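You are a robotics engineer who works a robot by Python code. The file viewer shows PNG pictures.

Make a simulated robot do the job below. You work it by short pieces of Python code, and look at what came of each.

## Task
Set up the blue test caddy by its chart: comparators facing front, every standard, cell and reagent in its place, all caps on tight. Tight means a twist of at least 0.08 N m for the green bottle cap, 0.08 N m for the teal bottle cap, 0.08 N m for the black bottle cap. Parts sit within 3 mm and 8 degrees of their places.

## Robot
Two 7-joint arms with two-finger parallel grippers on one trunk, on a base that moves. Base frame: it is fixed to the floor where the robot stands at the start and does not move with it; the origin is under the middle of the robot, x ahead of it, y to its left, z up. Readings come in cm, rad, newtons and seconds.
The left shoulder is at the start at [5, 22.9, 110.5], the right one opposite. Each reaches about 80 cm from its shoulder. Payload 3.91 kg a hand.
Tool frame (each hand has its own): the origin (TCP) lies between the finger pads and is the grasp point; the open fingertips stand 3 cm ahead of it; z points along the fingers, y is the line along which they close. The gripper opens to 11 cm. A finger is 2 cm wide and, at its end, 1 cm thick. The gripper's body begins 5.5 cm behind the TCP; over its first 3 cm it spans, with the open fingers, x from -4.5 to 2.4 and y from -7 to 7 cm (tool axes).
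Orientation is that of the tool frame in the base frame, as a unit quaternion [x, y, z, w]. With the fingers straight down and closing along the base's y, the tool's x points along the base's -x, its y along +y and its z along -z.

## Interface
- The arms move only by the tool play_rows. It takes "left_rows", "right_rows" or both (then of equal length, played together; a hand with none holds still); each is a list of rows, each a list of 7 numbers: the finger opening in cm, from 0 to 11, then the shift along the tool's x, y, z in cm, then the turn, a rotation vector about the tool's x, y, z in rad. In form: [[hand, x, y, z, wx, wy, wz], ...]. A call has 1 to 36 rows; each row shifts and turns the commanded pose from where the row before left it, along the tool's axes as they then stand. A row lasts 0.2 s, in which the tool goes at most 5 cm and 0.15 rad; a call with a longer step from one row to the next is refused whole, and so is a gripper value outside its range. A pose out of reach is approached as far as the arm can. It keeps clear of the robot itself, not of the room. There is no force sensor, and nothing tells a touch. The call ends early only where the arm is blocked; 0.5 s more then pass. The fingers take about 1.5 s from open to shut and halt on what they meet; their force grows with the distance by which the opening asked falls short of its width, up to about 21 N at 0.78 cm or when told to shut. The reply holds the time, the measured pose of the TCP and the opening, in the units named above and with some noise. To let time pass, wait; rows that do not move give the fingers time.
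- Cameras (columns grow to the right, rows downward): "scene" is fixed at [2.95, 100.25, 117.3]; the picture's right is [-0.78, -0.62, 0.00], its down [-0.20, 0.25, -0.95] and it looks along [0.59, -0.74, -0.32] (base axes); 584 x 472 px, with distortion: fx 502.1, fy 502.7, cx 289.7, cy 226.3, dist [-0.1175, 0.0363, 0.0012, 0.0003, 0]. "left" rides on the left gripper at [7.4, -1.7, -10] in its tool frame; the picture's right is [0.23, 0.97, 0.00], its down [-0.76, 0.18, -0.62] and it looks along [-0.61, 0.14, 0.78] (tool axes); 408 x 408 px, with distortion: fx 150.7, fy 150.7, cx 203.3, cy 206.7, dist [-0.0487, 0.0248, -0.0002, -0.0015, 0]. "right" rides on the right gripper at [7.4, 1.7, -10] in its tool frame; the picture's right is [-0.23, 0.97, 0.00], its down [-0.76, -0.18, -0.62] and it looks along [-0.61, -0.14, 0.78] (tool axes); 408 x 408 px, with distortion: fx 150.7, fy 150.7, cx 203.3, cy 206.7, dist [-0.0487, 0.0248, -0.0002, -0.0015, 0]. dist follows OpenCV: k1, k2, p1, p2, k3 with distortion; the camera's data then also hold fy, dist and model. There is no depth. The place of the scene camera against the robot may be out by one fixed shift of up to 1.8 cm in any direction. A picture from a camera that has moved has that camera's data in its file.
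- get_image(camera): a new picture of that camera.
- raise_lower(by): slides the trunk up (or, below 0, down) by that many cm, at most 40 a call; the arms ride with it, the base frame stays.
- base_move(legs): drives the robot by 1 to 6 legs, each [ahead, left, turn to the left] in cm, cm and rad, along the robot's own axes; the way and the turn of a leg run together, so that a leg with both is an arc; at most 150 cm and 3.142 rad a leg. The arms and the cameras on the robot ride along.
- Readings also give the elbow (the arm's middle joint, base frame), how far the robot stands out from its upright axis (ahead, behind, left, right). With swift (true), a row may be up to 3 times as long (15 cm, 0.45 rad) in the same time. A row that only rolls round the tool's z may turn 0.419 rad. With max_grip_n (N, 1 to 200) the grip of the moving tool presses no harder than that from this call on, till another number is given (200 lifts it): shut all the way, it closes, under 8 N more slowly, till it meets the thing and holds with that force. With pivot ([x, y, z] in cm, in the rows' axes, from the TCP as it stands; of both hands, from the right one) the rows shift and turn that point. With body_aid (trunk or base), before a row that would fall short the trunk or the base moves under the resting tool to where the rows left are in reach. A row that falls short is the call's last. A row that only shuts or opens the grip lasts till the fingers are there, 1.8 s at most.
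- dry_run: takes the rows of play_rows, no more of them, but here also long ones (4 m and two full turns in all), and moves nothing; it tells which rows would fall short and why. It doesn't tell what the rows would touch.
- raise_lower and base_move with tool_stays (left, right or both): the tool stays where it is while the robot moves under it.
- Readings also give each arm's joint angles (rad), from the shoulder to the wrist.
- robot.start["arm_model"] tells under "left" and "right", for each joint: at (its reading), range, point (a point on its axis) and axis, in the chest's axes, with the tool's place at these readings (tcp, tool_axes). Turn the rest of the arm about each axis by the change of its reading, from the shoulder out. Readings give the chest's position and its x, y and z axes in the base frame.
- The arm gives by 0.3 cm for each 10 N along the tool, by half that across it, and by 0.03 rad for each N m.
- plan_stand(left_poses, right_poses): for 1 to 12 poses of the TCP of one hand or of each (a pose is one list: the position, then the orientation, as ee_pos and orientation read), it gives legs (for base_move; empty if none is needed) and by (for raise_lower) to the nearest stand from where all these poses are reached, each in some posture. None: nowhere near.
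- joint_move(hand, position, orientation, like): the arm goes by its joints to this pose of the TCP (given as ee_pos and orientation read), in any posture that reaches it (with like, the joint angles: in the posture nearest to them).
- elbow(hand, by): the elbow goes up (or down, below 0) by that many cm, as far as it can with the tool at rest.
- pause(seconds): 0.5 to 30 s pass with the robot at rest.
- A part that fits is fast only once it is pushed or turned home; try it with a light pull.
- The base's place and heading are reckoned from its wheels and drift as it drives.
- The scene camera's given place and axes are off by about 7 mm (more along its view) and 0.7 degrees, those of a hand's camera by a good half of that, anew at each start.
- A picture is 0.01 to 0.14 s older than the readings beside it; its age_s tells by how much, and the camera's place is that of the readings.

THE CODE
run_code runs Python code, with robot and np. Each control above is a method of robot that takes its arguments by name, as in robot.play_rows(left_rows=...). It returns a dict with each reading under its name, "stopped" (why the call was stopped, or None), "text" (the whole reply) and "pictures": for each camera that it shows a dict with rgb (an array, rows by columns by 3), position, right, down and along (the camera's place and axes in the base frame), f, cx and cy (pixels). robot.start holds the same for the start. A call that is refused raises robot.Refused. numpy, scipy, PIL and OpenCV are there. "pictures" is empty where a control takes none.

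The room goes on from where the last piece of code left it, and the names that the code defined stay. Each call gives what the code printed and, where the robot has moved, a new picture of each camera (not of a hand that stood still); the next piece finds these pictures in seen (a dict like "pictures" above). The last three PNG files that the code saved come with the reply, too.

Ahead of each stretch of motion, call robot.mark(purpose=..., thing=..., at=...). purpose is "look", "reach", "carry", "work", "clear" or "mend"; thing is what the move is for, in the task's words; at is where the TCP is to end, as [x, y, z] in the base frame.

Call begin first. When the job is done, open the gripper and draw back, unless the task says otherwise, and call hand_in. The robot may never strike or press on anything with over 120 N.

Request:
begin()

```text
The code runs in /workdir/runs/start0.
clock: 0.0
left_ee_pos: [33.2, 37.68, 102.17]
left_orientation: [0.0, 1.0, 0.0, 0.0]
left_finger_gap: 10.98
left_joint angles: [-0.021, 1.854, 0.234, 2.112, 1.922, -1.6, 0.583]
left_elbow: [6.89, 52.39, 119.6]
right_ee_pos: [28.51, 4.2, 100.22]
right_orientation: [0.0, 1.0, 0.0, 0.0]
right_finger_gap: 11.0
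right_joint angles: [1.648, 0.11, -1.344, 1.976, 1.737, -1.756, 1.89]
right_elbow: [35.87, -24.66, 113.11]
trunk travel left (down, up): [-32.5, 17.8]
robot x, y, heading: [-0.15, 0.22, 0.003]
stands out: [41.9, 29.5, 59.6, 30.7]
chest position: [0.02, 0.03, 110.42]
chest axes: [[1.0, 0.0, 0.0], [0.0, 1.0, 0.0], [0.0, 0.0, 1.0]]
at 0 s; pictures: scene, right, left
```

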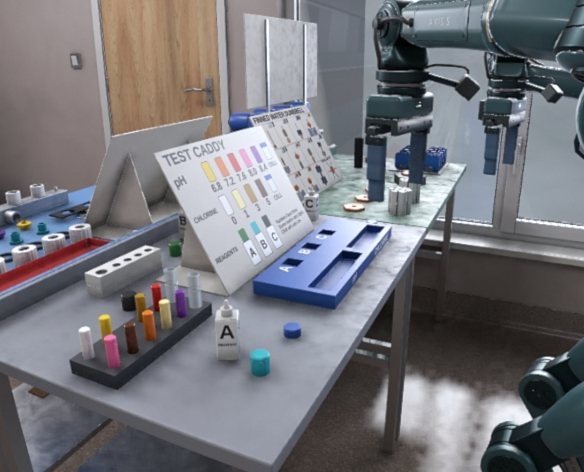

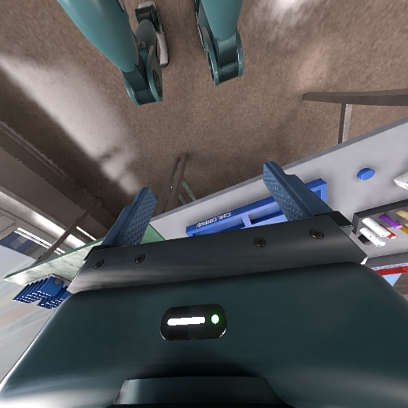

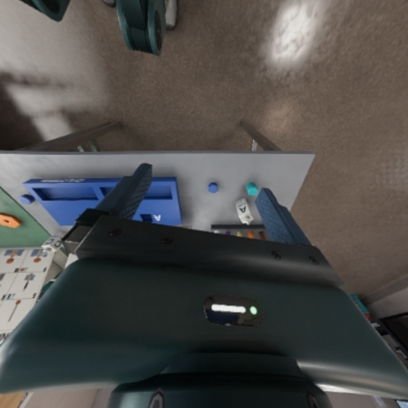

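```python
import cv2, os, json
from PIL import Image
print(robot.start.keys())
for k,v in robot.start.items():
    if k not in ('pictures',): print(k, ':', v)
P=robot.start['pictures']
for k,v in P.items():
    print(k,{a:(b if a!='rgb' else b.shape) for a,b in v.items()})
def up(img,box=None,s=3,name='a.png'):
    if box: img=img[box[1]:box[3],box[0]:box[2]]
    im=cv2.resize(img,None,fx=s,fy=s,interpolation=cv2.INTER_CUBIC)
    Image.fromarray(im).save(name)
up(P['scene']['rgb'],(50,110,400,400),4,'s1.png')
up(P['left']['rgb'],None,3,'l1.png')
up(P['right']['rgb'],None,3,'r1.png')
```

```text
dict_keys(['stopped', 'text', 'clock', 'left_ee_pos', 'left_orientation', 'left_finger_gap', 'left_joint angles', 'left_elbow', 'right_ee_pos', 'right_orientation', 'right_finger_gap', 'right_joint angles', 'right_elbow', 'trunk travel left (down, up)', 'robot x, y, heading', 'stands out', 'chest position', 'chest axes', 'pictures', 'arm_model'])
stopped : None
text : clock: 0.0
left_ee_pos: [33.2, 37.68, 102.17]
left_orientation: [0.0, 1.0, 0.0, 0.0]
left_finger_gap: 10.98
left_joint angles: [-0.021, 1.854, 0.234, 2.112, 1.922, -1.6, 0.583]
left_elbow: [6.89, 52.39, 119.6]
right_ee_pos: [28.51, 4.2, 100.22]
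right_orientation: [0.0, 1.0, 0.0, 0.0]
right_finger_gap: 11.0
right_joint angles: [1.648, 0.11, -1.344, 1.976, 1.737, -1.756, 1.89]
right_elbow: [35.87, -24.66, 113.11]
trunk travel left (down, up): [-32.5, 17.8]
robot x, y, heading: [-0.15, 0.22, 0.003]
stands out: [41.9, 29.5, 59.6, 30.7]
chest position: [0.02, 0.03, 110.42]
chest axes: [[1.0, 0.0, 0.0], [0.0, 1.0, 0.0], [0.0, 0.0, 1.0]]
clock : 0.0
left_ee_pos : [33.2, 37.68, 102.17]
left_orientation : [0.0, 1.0, 0.0, 0.0]
left_finger_gap : 10.98
left_joint angles : [-0.021, 1.854, 0.234, 2.112, 1.922, -1.6, 0.583]
left_elbow : [6.89, 52.39, 119.6]
right_ee_pos : [28.51, 4.2, 100.22]
right_orientation : [0.0, 1.0, 0.0, 0.0]
right_finger_gap : 11.0
right_joint angles : [1.648, 0.11, -1.344, 1.976, 1.737, -1.756, 1.89]
right_elbow : [35.87, -24.66, 113.11]
trunk travel left (down, up) : [-32.5, 17.8]
robot x, y, heading : [-0.15, 0.22, 0.003]
stands out : [41.9, 29.5, 59.6, 30.7]
chest position : [0.02, 0.03, 110.42]
chest axes : [[1.0, 0.0, 0.0], [0.0, 1.0, 0.0], [0.0, 0.0, 1.0]]
arm_model : {'left': {'at': [-0.02182, 1.85406, 0.23457, 2.11115, 1.92126, -1.60029, 0.58242], 'range': [[-1.15192, 2.96706], [-0.40143, 2.56563], [-2.56563, 2.56563], [0.03491, 2.51327], [-2.86234, 2.86234], [-2.00713, 2.00713], [-3.00197, 3.00197]], 'point': [[5.0, 16.46, 0.0], [5.0, 22.9, 0.0], [5.06, 31.83, 2.6], [7.14, 52.54, 9.06], [16.17, 48.84, 10.03], [33.21, 37.63, 10.64], [33.21, 37.63, 5.14]], 'axis': [[0.0, -1.0, 0.0], [0.9998, 0.0, -0.0218], [-0.0061, -0.9602, -0.2794], [0.2121, 0.2718, -0.9387], [-0.8349, 0.5496, -0.0295], [-0.5498, -0.8353, -0.0003], [-0.0002, -0.0002, 1.0]], 'slides': [False, False, False, False, False, False, False], 'tcp': [33.21, 37.63, -8.36], 'tool_axes': [[-1.0, -0.0003, -0.0002], [-0.0003, 1.0, 0.0002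], [0.0002, 0.0002, -1.0]]}, 'right': {'at': [1.64724, 0.11013, -1.34303, 1.97624, 1.73608, -1.75632, 1.89089], 'range': [[-1.15192, 2.96706], [-0.40143, 2.56563], [-2.56563, 2.56563], [0.03491, 2.51327], [-2.86234, 2.86234], [-2.00713, 2.00713], [-3.00197, 3.00197]], 'point': [[5.0, -16.46, 0.0], [5.0, -22.9, 0.0], [14.22, -23.92, 0.71], [35.9, -24.37, 2.82], [34.83, -14.85, 4.91], [28.54, 4.19, 8.68], [28.54, 4.19, 3.18]], 'axis': [[0.0, -1.0, 0.0], [0.0763, 0.0, -0.9971], [0.991, -0.1099, 0.0758], [-0.0991, -0.2244, 0.9694], [-0.3085, 0.9331, 0.1845], [0.9494, 0.3139, 0.0], [-0.0001, 0.0001, -1.0]], 'slides': [False, False, False, False, False, False, False], 'tcp': [28.54, 4.19, -10.32], 'tool_axes': [[-1.0, 0.0008, 0.0001], [0.0008, 1.0, 0.0001], [-0.0001, 0.0001, -1.0]]}}
scene {'position': array([  2.95, 100.25, 117.3 ]), 'right': array([-0.7842, -0.6205,  0.    ]), 'down': array([-0.198 ,  0.2502, -0.9477]), 'along': array([ 0.5881, -0.7432, -0.3191]), 'f': 502.1, 'cx': 289.7, 'cy': 226.3, 'fy': 502.7, 'dist': array([-0.1175,  0.0363,  0.0012,  0.0003,  0.    ]), 'model': 'radial', 'age_s': 0.127, 'rgb': (472, 584, 3)}
right {'position': array([ 21.33,   5.98, 110.17]), 'right': array([0.2277, 0.9737, 0.0022]), 'down': array([ 0.7615, -0.1795,  0.6228]), 'along': array([ 0.6068, -0.1402, -0.7824]), 'f': 150.7, 'cx': 203.3, 'cy': 206.7, 'fy': 150.7, 'dist': array([-0.0487,  0.0248, -0.0002, -0.0015,  0.    ]), 'model': 'radial', 'age_s': 0.105, 'rgb': (408, 408, 3)}
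left {'position': array([ 25.77,  35.86, 112.29]), 'right': array([-2.277e-01,  9.737e-01, -8.000e-04]), 'down': array([0.7615, 0.1786, 0.623 ]), 'along': array([ 0.6068,  0.1413, -0.7822]), 'f': 150.7, 'cx': 203.3, 'cy': 206.7, 'fy': 150.7, 'dist': array([-0.0487,  0.0248, -0.0002, -0.0015,  0.    ]), 'model': 'radial', 'age_s': 0.117, 'rgb': (408, 408, 3)}
at 0 s; pictures: s1.png, l1.png, r1.png
```

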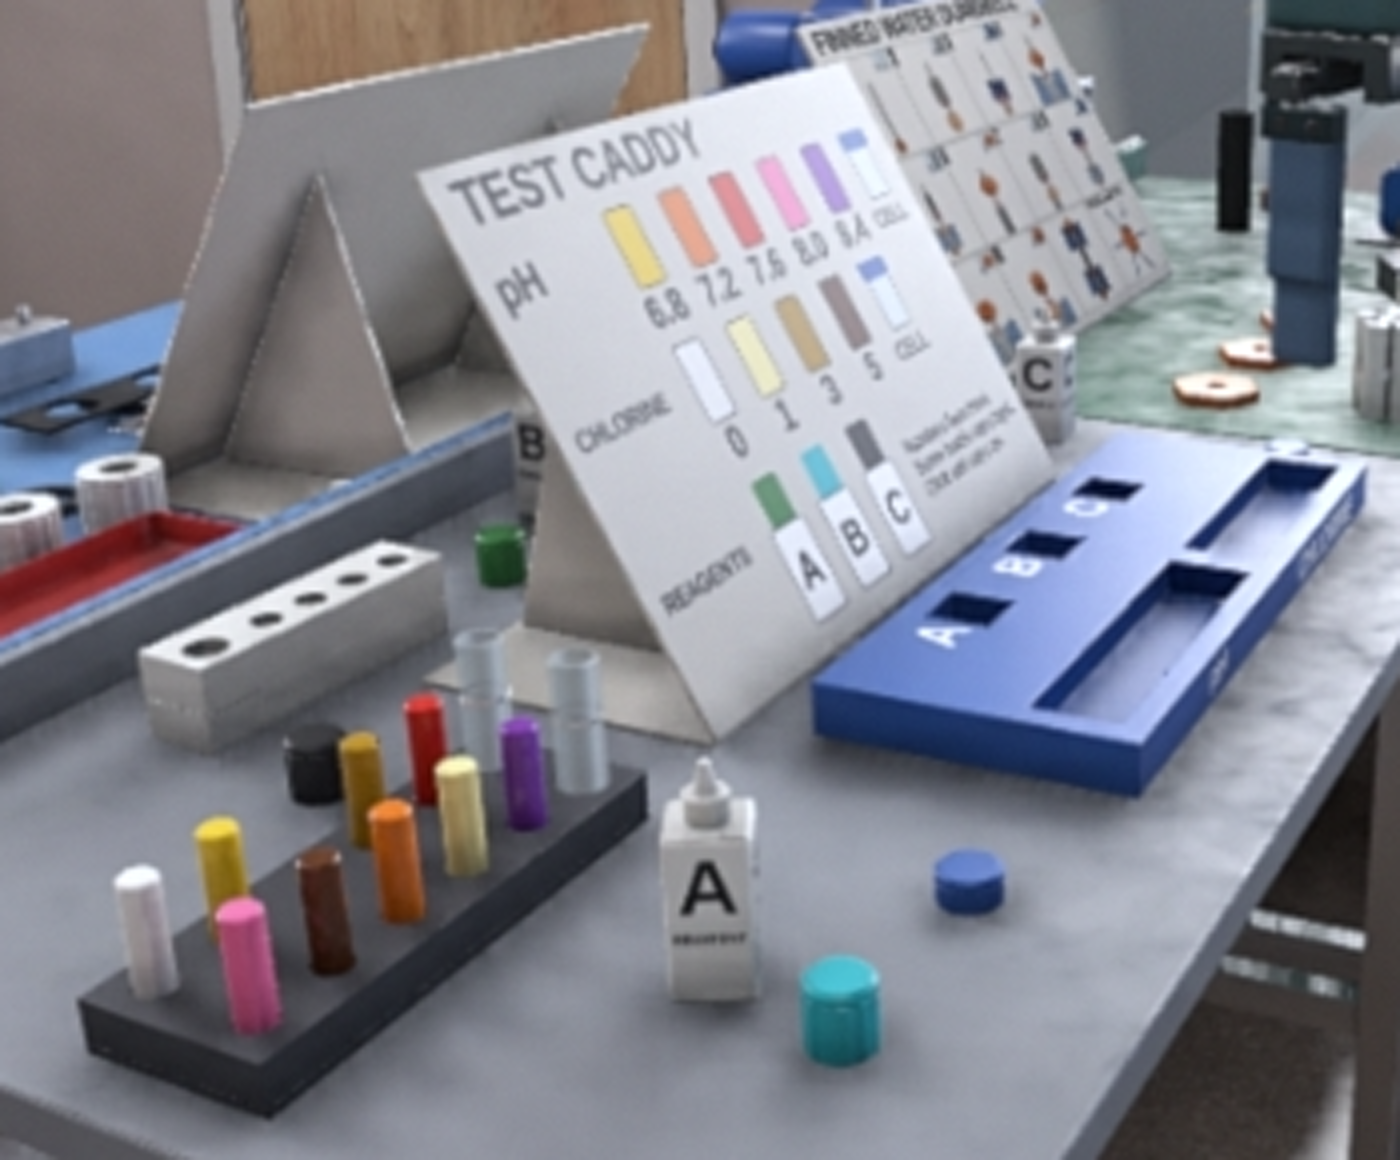

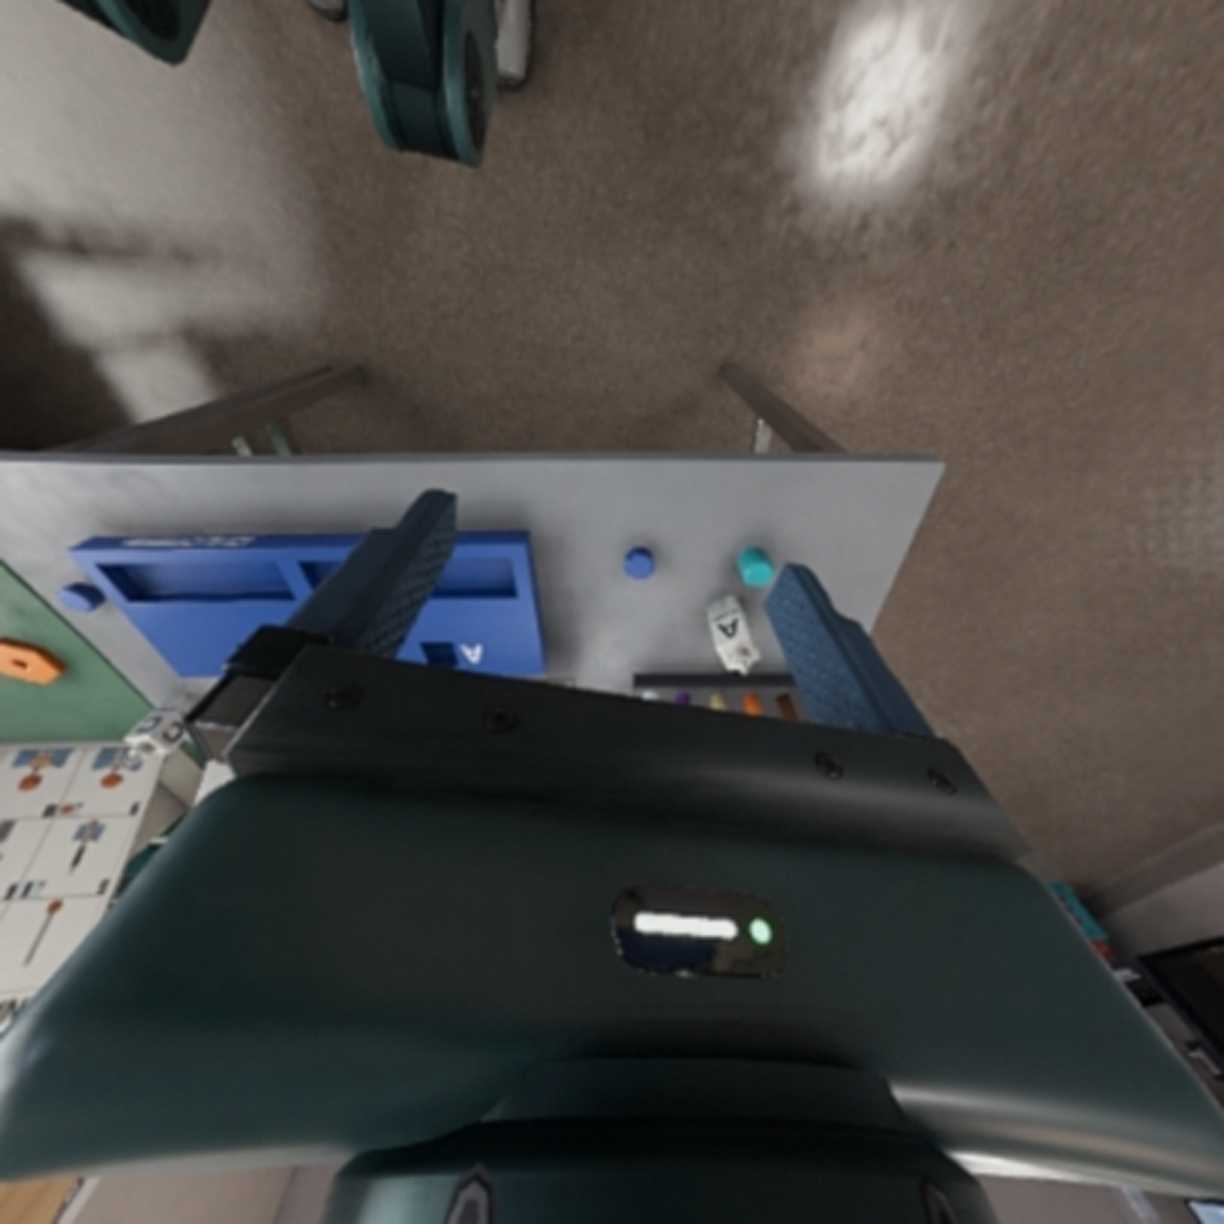

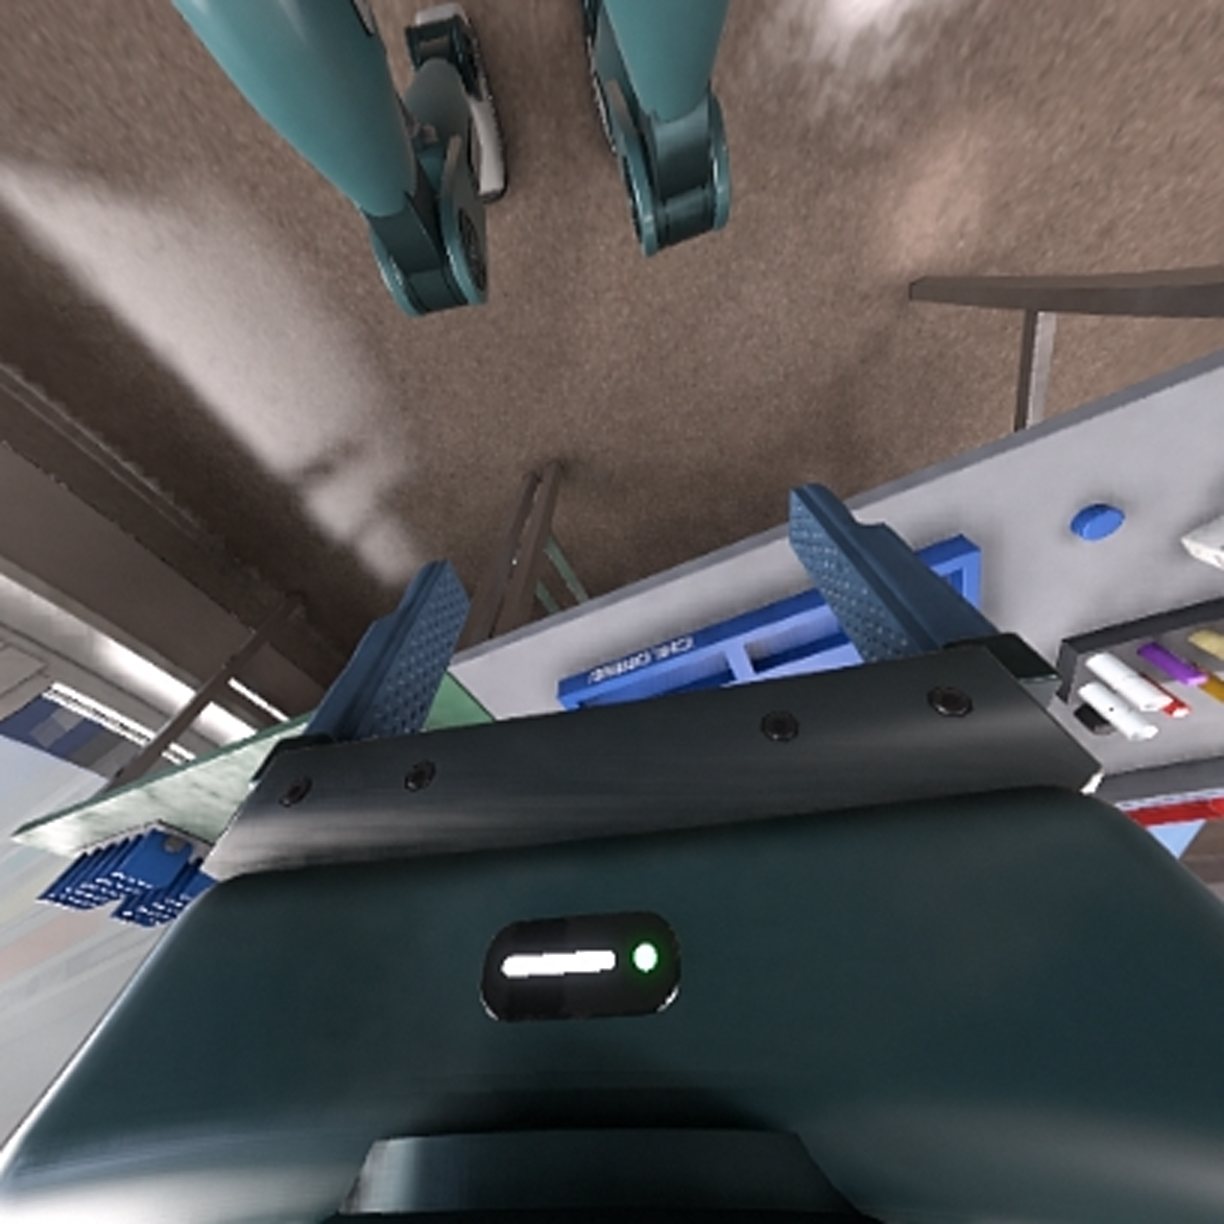

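```python
from scipy.spatial.transform import Rotation as Rot
import time
def grab(cam,n=1):
    ims=[];p=None
    for i in range(n):
        r=robot.get_image(camera=cam); p=r['pictures'][cam]; ims.append(p['rgb'].astype(np.float32))
    p=dict(p); p['rgb']=np.clip(np.mean(ims,0)+0.5,0,255).astype(np.uint8); p['f32']=np.mean(ims,0)
    return p
t=time.time()
r=robot.get_image(camera='scene'); print(r.keys(), r['text'], time.time()-t)
S0=grab('scene',12)
L0=grab('left',6); R0=grab('right',6)
print(robot.get_image(camera='scene')['text'])
up(S0['rgb'],(140,115,330,305),7,'s1.png')
up(S0['rgb'],(240,170,410,320),8,'s2.png')
up(S0['rgb'],(60,220,320,400),5,'s3.png')
```

```text
dict_keys(['stopped', 'text', 'taken', 'pictures']) taken 1.1069486141204834
taken
at 0 s; pictures: s1.png, s2.png, s3.png
```

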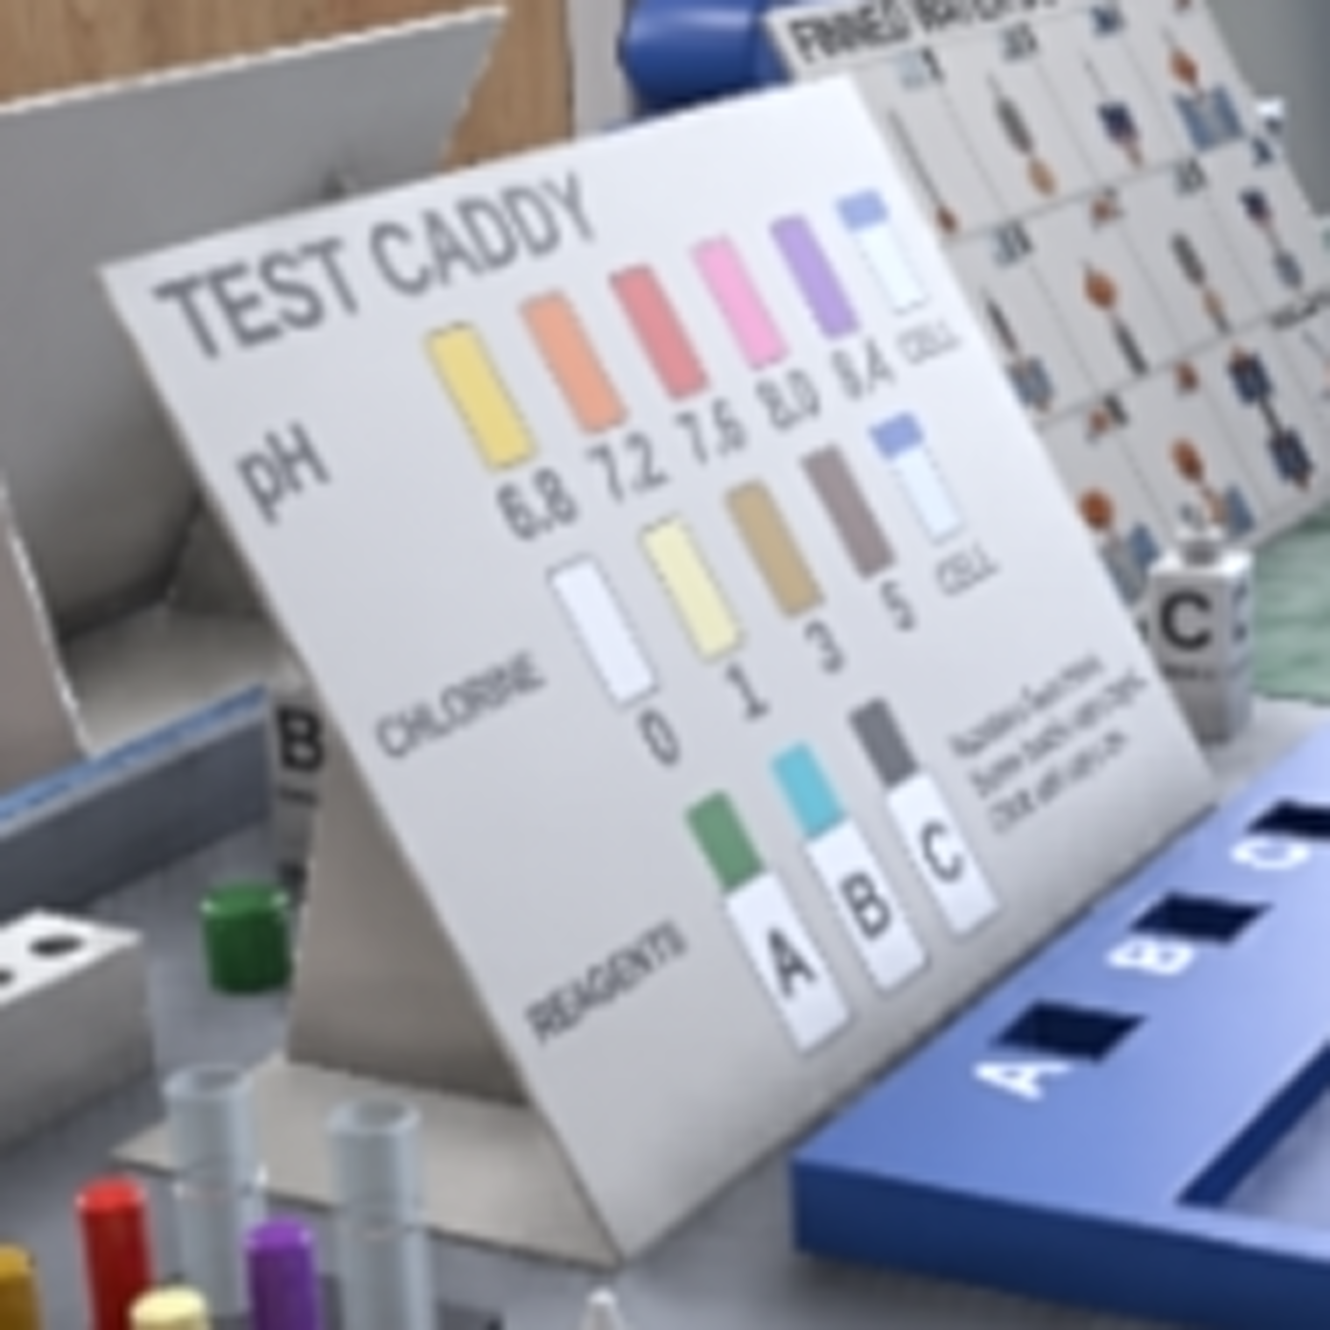

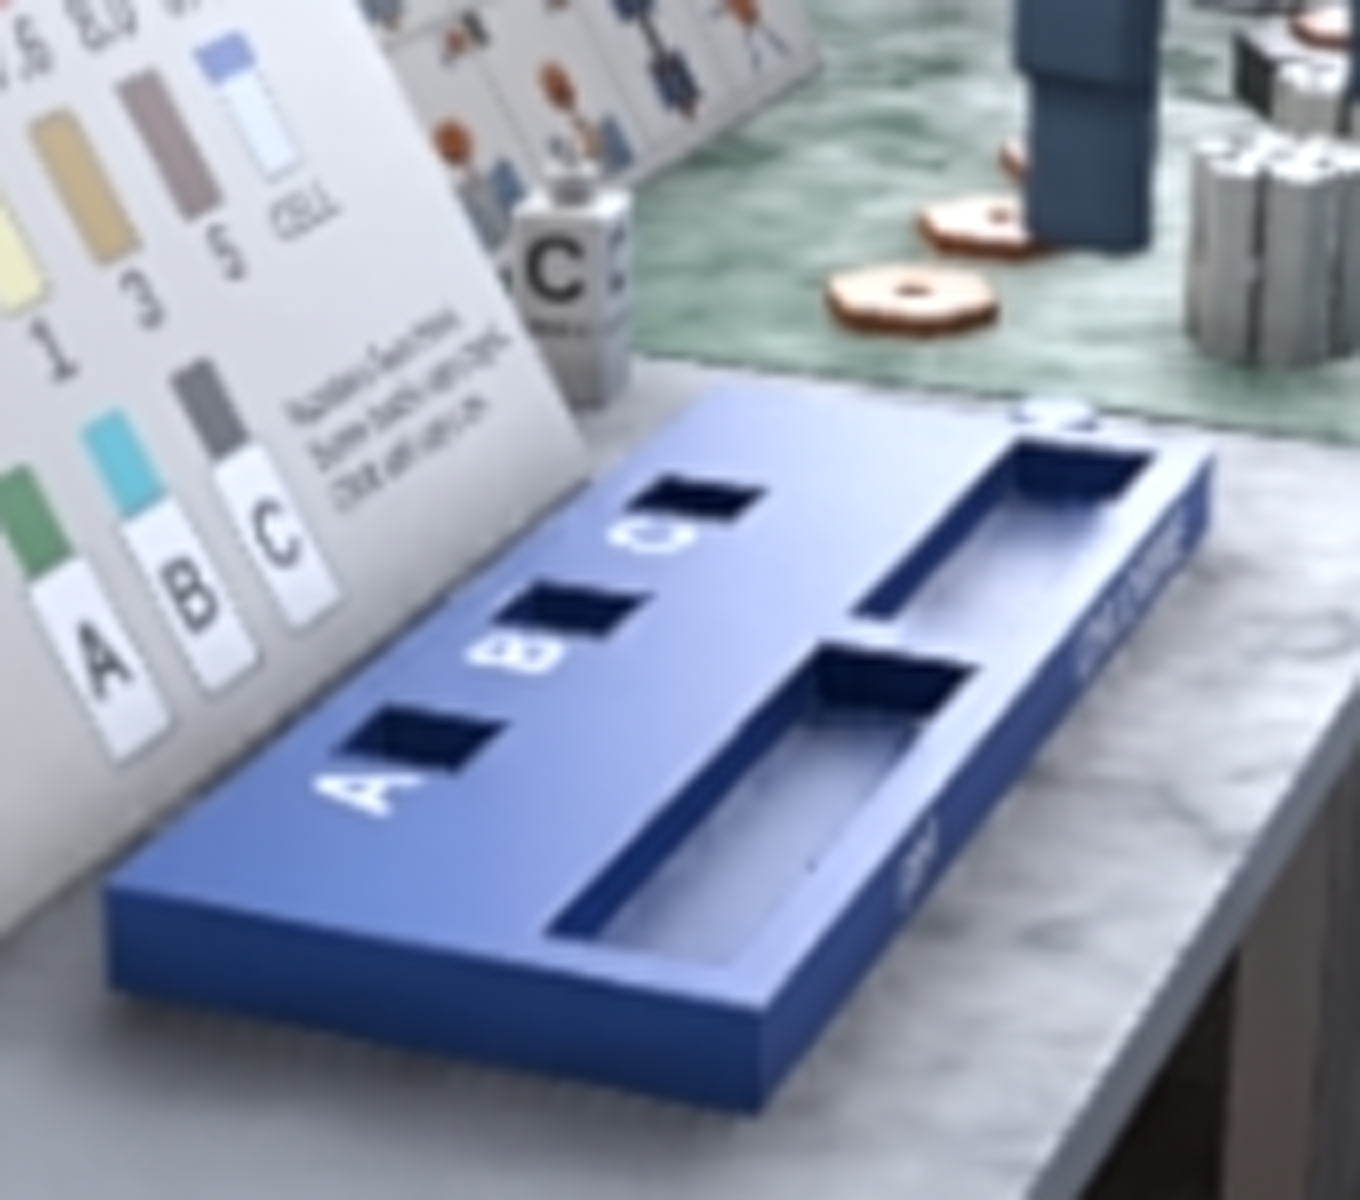

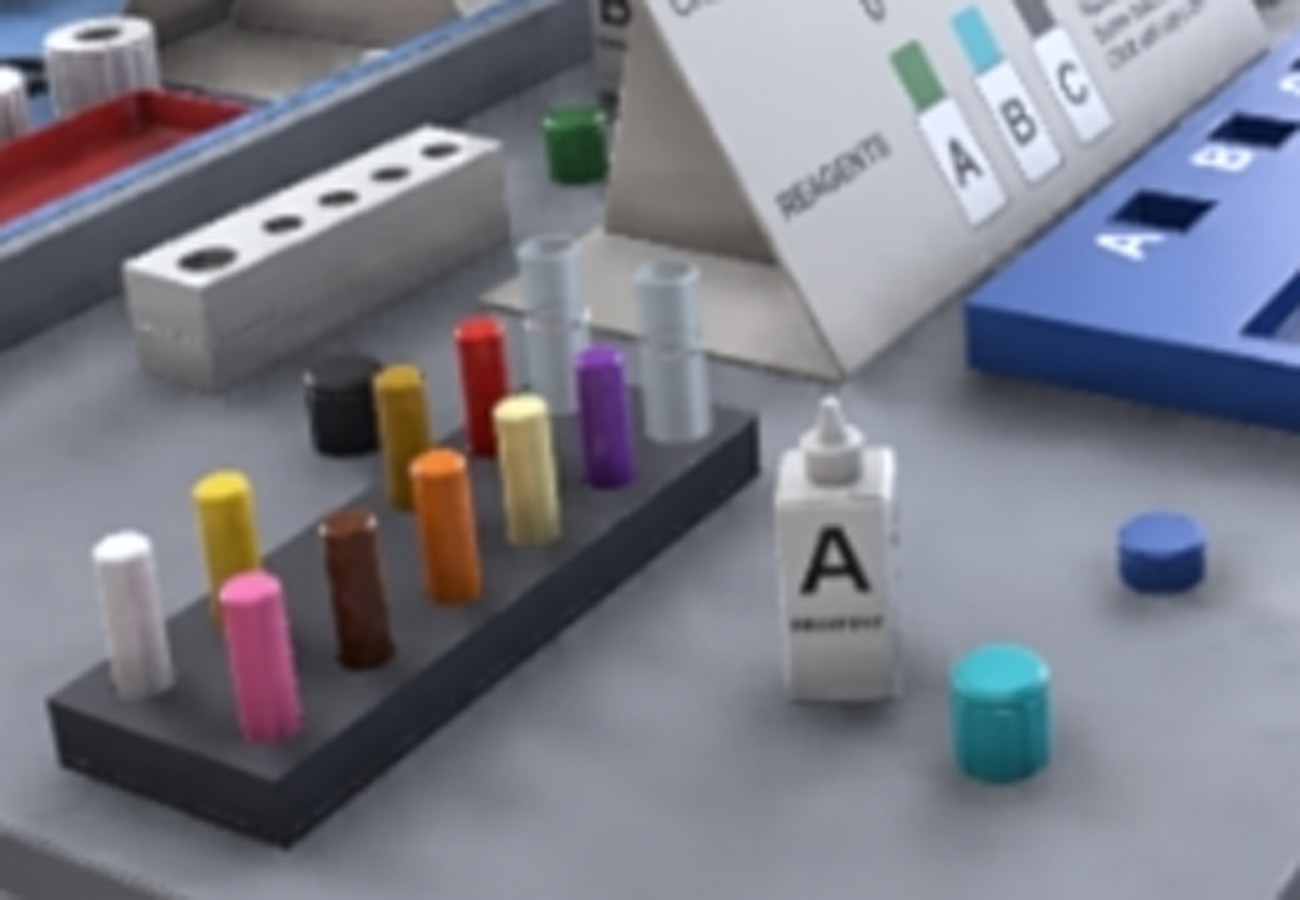

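```python
def Kof(p): return np.array([[p['f'],0,p['cx']],[0,p['fy'],p['cy']],[0,0,1.]])
def Rof(p):
    M=np.stack([p['right'],p['down'],p['along']],1); U,_,V=np.linalg.svd(M); return U@V
def ray(p,uv):
    uv=np.array(uv,float).reshape(-1,1,2)
    n=cv2.undistortPointsIter(uv,Kof(p),np.array(p['dist'],float),None,None,(3,50,1e-10)).reshape(-1,2)
    d=np.c_[n,np.ones(len(n))]@Rof(p).T
    d/=np.linalg.norm(d,axis=1)[:,None]
    return d[0] if len(d)==1 else d
def proj(p,X):
    X=np.array(X,float).reshape(-1,3); c=(X-p['position'])@Rof(p)
    x=c[:,0]/c[:,2]; y=c[:,1]/c[:,2]; k1,k2,p1,p2,k3=p['dist']; r2=x*x+y*y
    d=1+k1*r2+k2*r2*r2+k3*r2**3
    xd=x*d+2*p1*x*y+p2*(r2+2*x*x); yd=y*d+p1*(r2+2*y*y)+2*p2*x*y
    o=np.c_[p['f']*xd+p['cx'],p['fy']*yd+p['cy']]
    return o[0] if len(o)==1 else o
def onz(p,uv,z):
    d=ray(p,uv); o=np.array(p['position'])
    if d.ndim==1: return o+d*(z-o[2])/d[2]
    return o+d*((z-o[2])/d[:,2])[:,None]
def tri(obs):
    A=np.zeros((3,3));b=np.zeros(3)
    for p,uv in obs:
        d=ray(p,uv);M=np.eye(3)-np.outer(d,d);A+=M;b+=M@p['position']
    X=np.linalg.solve(A,b)
    return X,[np.round(proj(p,X)-uv,1) for p,uv in obs]
np.set_printoptions(precision=2,suppress=True,linewidth=150)
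def z2(u,v,box,s): return np.array([box[0]+(u+.5)/s-.5,box[1]+(v+.5)/s-.5])
b3=(60,220);b2=(240,170);b1=(140,115)
l=lambda u,v:z2(u,v,(0,0),3)
print('bluecap top',tri([(S0,z2(1162,533,b3,5)),(L0,l(640,566)),(R0,l(1099,525))]))
print('teal top',tri([(S0,z2(1001,671,b3,5)),(L0,l(759,572))]))
print('caddy FL top',tri([(S0,z2(765,1010,b2,8)),(L0,l(530,541)),(R0,l(981,549))]))
print('caddy FR top',tri([(S0,z2(1213,452,b2,8)),(L0,l(68,549)),(R0,l(558,695))]))
print('caddy BL top',tri([(S0,z2(105,883,b2,8)),(L0,l(545,672))]))
print('A tip',tri([(S0,z2(830,398,b3,5)),(L0,l(745,670))]))
print('rack FR top',tri([(S0,z2(757,415,b3,5)),(L0,l(634,686)),(R0,l(1077,655))]))
```

```text
bluecap top (array([47.47, 43.37, 75.53]), [array([0.1, 1.4]), array([-1.3,  0.7]), array([ 1.8, -0.7])])
teal top (array([44.56, 54.31, 77.08]), [array([1.1, 0.9]), array([0. , 0.8])])
caddy FL top (array([46.25, 32.79, 77.23]), [array([-0.7,  1.5]), array([-2.1,  0.8]), array([ 1.9, -1.1])])
caddy FR top (array([56.12, -7.6 , 77.16]), [array([0. , 2.4]), array([-3.7, -0.5]), array([1.1, 1.1])])
caddy BL top (array([61.75, 36.87, 77.4 ]), [array([1. , 1.2]), array([0. , 0.9])])
A tip (array([51.14, 54.19, 83.57]), [array([1.3, 1.5]), array([0.1, 1.1])])
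rack FR top (array([62.95, 46.85, 76.29]), [array([-0.2,  1.1]), array([-1.2,  1. ]), array([ 1.2, -0.9])])
at 0 s; pictures: none, as the robot has not moved
```

```python
th=np.arctan2(56.12-46.25,32.79+7.6); print(np.degrees(th))
O=np.array([46.25,32.79,0]); U=np.array([np.cos(th),np.sin(th),0]); V=np.array([-np.sin(th),np.cos(th),0])
def tb(X): X=np.array(X); return np.array([(X-O)@U,(X-O)@V,X[2]])
ZT=74.6
def show(n,X): print(f'{n:22s}',np.round(X,1),' table:',np.round(tb(X),1))
for n,u,v,z in [('Cl block near bottom',218,388,ZT),('Cl block far-left bottom',140,368,ZT),('Cl block right bottom',511,236,ZT),('black cap bottom front',342,455,ZT),('green cap bottom front',577,183,ZT),('chart FL',842,378,ZT),('chart BL',482,300,ZT),('chart FR',1268,48,ZT),
  ('rack bottom FL',288,848,ZT),('rack bottom BL',62,765,ZT),('rack bottom FR',760,472,ZT),('A bottom l',788,698,ZT),('A bottom r',895,698,ZT),('teal bottom front',1002,781,ZT),('blue bottom front',1162,592,ZT),('caddy BL bottom',970,364,ZT)]:
    show(n,onz(S0,z2(u,v,b3,5),z))
for n,u,v,z in [('caddy FL bottom',762,1113,ZT),('C bottom',595,410,ZT),('blue2 top',1055,412,ZT+1),('pocketA',423,738,77.2),('pocketB',571,608,77.2),('pocketC',695,497,77.2),('slot pH BL',547,935,77.2),('slot pH BR',822,643,77.2),('slot pH FR',980,665,77.2),('slot Cl BL',850,613,77.2),('slot Cl BR',1017,438,77.2),('slot Cl FR',1155,453,77.2)]:
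    show(n,onz(S0,z2(u,v,b2,8),z))
# heights
def hgt(p,base,uv):
    d=ray(p,uv);o=p['position'];t=((base-o)[:2]@d[:2])/(d[:2]@d[:2]);return (o+t*d)[2]
B=onz(S0,z2(218,388,b3,5),ZT);print('block h',hgt(S0,B,z2(205,292,b3,5))-ZT)
B=onz(S0,z2(288,848,b3,5),ZT);print('rack h',hgt(S0,B,z2(277,781,b3,5))-ZT)
B=onz(S0,z2(762,1113,b2,8),ZT);print('caddy h',hgt(S0,B,z2(765,1010,b2,8))-ZT)
# chart top corner: in plane V=const of chart left edge
B=onz(S0,z2(842,378,b3,5),ZT)
d=ray(S0,z2(100,268,b1,7));o=S0['position'];t=((B-o)@V)/(d@V);show('chart top left',o+t*d)
B=onz(S0,z2(1268,48,b3,5),ZT)
d=ray(S0,z2(848,72,b1,7));t=((B-o)@V)/(d@V);show('chart top right',o+t*d)
def ortho(p,z,u0,u1,v0,v1,s=10,key='rgb'):
    uu=np.arange(u1,u0,-1/s);vv=np.arange(v1,v0,-1/s)
    VV,UU=np.meshgrid(vv,uu)
    X=O+UU[...,None]*U+VV[...,None]*V;X[...,2]=z
    q=proj(p,X.reshape(-1,3)).reshape(X.shape[:2]+(2,)).astype(np.float32)
    return cv2.remap(p[key],q[...,0],q[...,1],cv2.INTER_CUBIC)
Image.fromarray(ortho(S0,ZT,-15,70,-70,50,11)).save('o1.png')
up(S0['rgb'],(0,100,260,340),5,'s1.png')
```

```text
13.732103762853837
Cl block near bottom   [83.3 55.9 74.6]  table: [41.5 13.7 74.6]
Cl block far-left bottom [87.2 56.9 74.6]  table: [45.5 13.7 74.6]
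Cl block right bottom  [86.4 39.5 74.6]  table: [40.5 -3.  74.6]
black cap bottom front [75.  56.  74.6]  table: [33.5 15.7 74.6]
green cap bottom front [88.9 33.7 74.6]  table: [41.7 -9.2 74.6]
chart FL               [65.4 40.2 74.6]  table: [20.4  2.6 74.6]
chart BL               [81.9 44.4 74.6]  table: [37.4  2.8 74.6]
chart FR               [75.3 -1.2 74.6]  table: [ 20.2 -39.9  74.6]
rack bottom FL         [56.8 70.5 74.6]  table: [19.2 34.1 74.6]
rack bottom BL         [65.2 72.6 74.6]  table: [27.9 34.2 74.6]
rack bottom FR         [62.4 47.3 74.6]  table: [19.2 10.2 74.6]
A bottom l             [51.4 56.5 74.6]  table: [10.7 21.8 74.6]
A bottom r             [48.9 54.5 74.6]  table: [ 7.8 20.4 74.6]
teal bottom front      [43.7 55.6 74.6]  table: [ 2.9 22.8 74.6]
blue bottom front      [46.4 44.7 74.6]  table: [ 3.  11.6 74.6]
caddy BL bottom        [62.4 36.2 74.6]  table: [16.5 -0.5 74.6]
caddy FL bottom        [46.5 32.1 74.6]  table: [ 0.1 -0.7 74.6]
C bottom               [79.3 -7.1 74.6]  table: [ 22.7 -46.6  74.6]
blue2 top              [ 65.3 -14.   75.6]  table: [  7.4 -50.   75.6]
pocketA                [62.1 24.5 77.2]  table: [ 13.5 -11.8  77.2]
pocketB                [64.7 14.5 77.2]  table: [ 13.6 -22.1  77.2]
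pocketC                [67.3  4.5 77.2]  table: [ 13.8 -32.5  77.2]
slot pH BL             [52.6 32.  77.2]  table: [ 6.  -2.2 77.2]
slot pH BR             [57.7 12.4 77.2]  table: [  6.3 -22.5  77.2]
slot pH FR             [53.4 11.2 77.2]  table: [  1.8 -22.7  77.2]
slot Cl BL             [58.3 10.  77.2]  table: [  6.3 -25.   77.2]
slot Cl BR             [62.5 -6.5 77.2]  table: [  6.5 -42.1  77.2]
slot Cl FR             [58.3 -7.9 77.2]  table: [  2.1 -42.4  77.2]
block h 3.99486952155344
rack h 2.2036057987147473
caddy h 2.567783779546332
chart top left         [ 80.   43.7 100.7]  table: [ 35.4   2.6 100.7]
chart top right        [ 89.9   2.4 100.9]  table: [ 35.2 -39.9 100.9]
at 0 s; pictures: o1.png, s1.png
```

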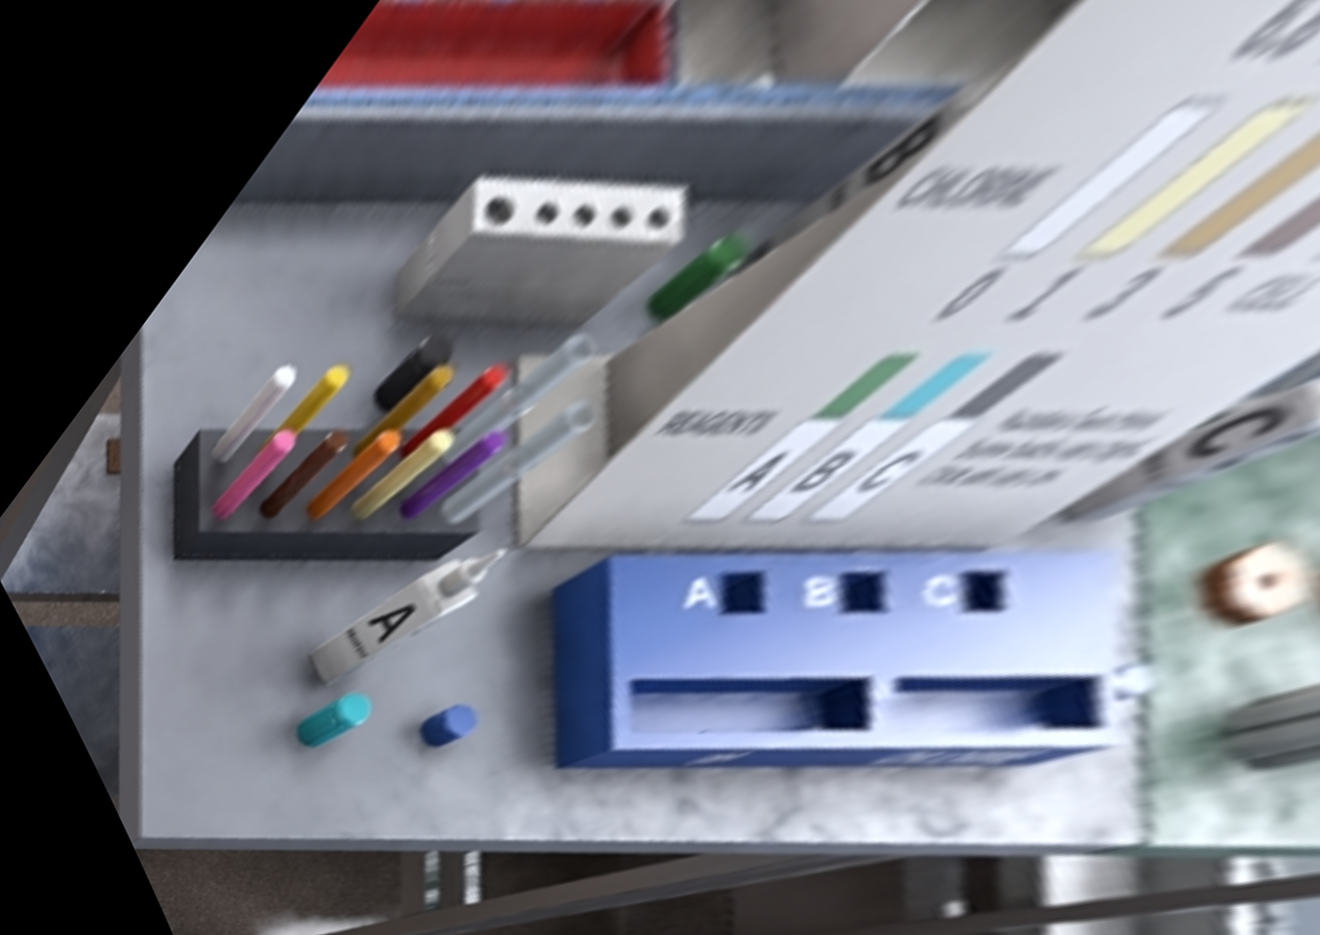

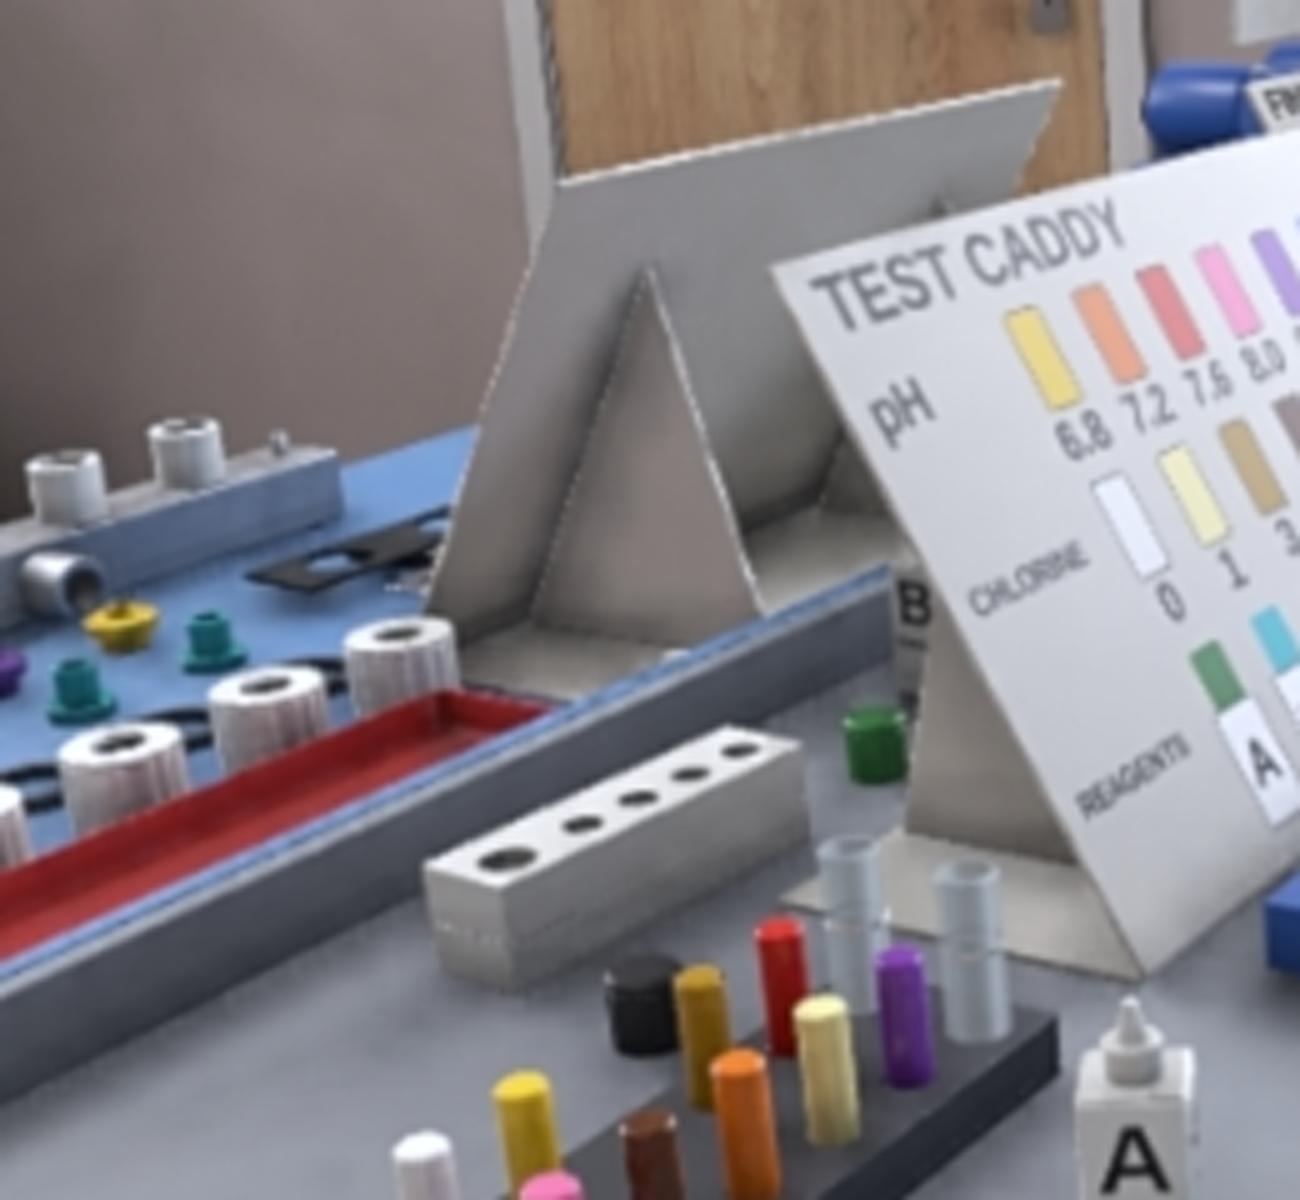

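```python
up(L0['rgb'],(0,160,130,320),8,'l1.png')
up(S0['rgb'],(330,0,584,472),3,'s1.png')
up(R0['rgb'],(300,150,408,300),8,'r1.png')
# table legs from pictures
print(tb(onz(L0,l(723,372),0)),tb(onz(L0,l(358,372),0)),tb(onz(L0,l(325,372),0)),tb(onz(R0,l(912,290),0)),tb(onz(R0,l(555,467),0)), tb(onz(S0,(390,452),0)))
print('knee',tri([(L0,l(430,155)),(R0,l(690,235))]))
print('table corner',tb(onz(L0,l(942,463),ZT)),tb(onz(L0,l(300,458),ZT)),tb(onz(R0,l(450,665),ZT)))
print('robot',tb([0,0,0]))
```

```text
[-0.51 32.63  0.  ] [ -1.49 -48.91   0.  ] [ -1.62 -56.34   0.  ] [-0.38 32.59  0.  ] [ -1.69 -49.9    0.  ] [ -3.21 -50.42   0.  ]
knee (array([20.75, 15.33, 45.46]), [array([ 0.1, -1.3]), array([-0. ,  1.1])])
table corner [-6.04 35.84 74.6 ] [ -6.91 -18.4   74.6 ] [ -7.8  -51.34  74.6 ]
robot [-52.71 -20.87   0.  ]
at 0 s; pictures: l1.png, s1.png, r1.png
```

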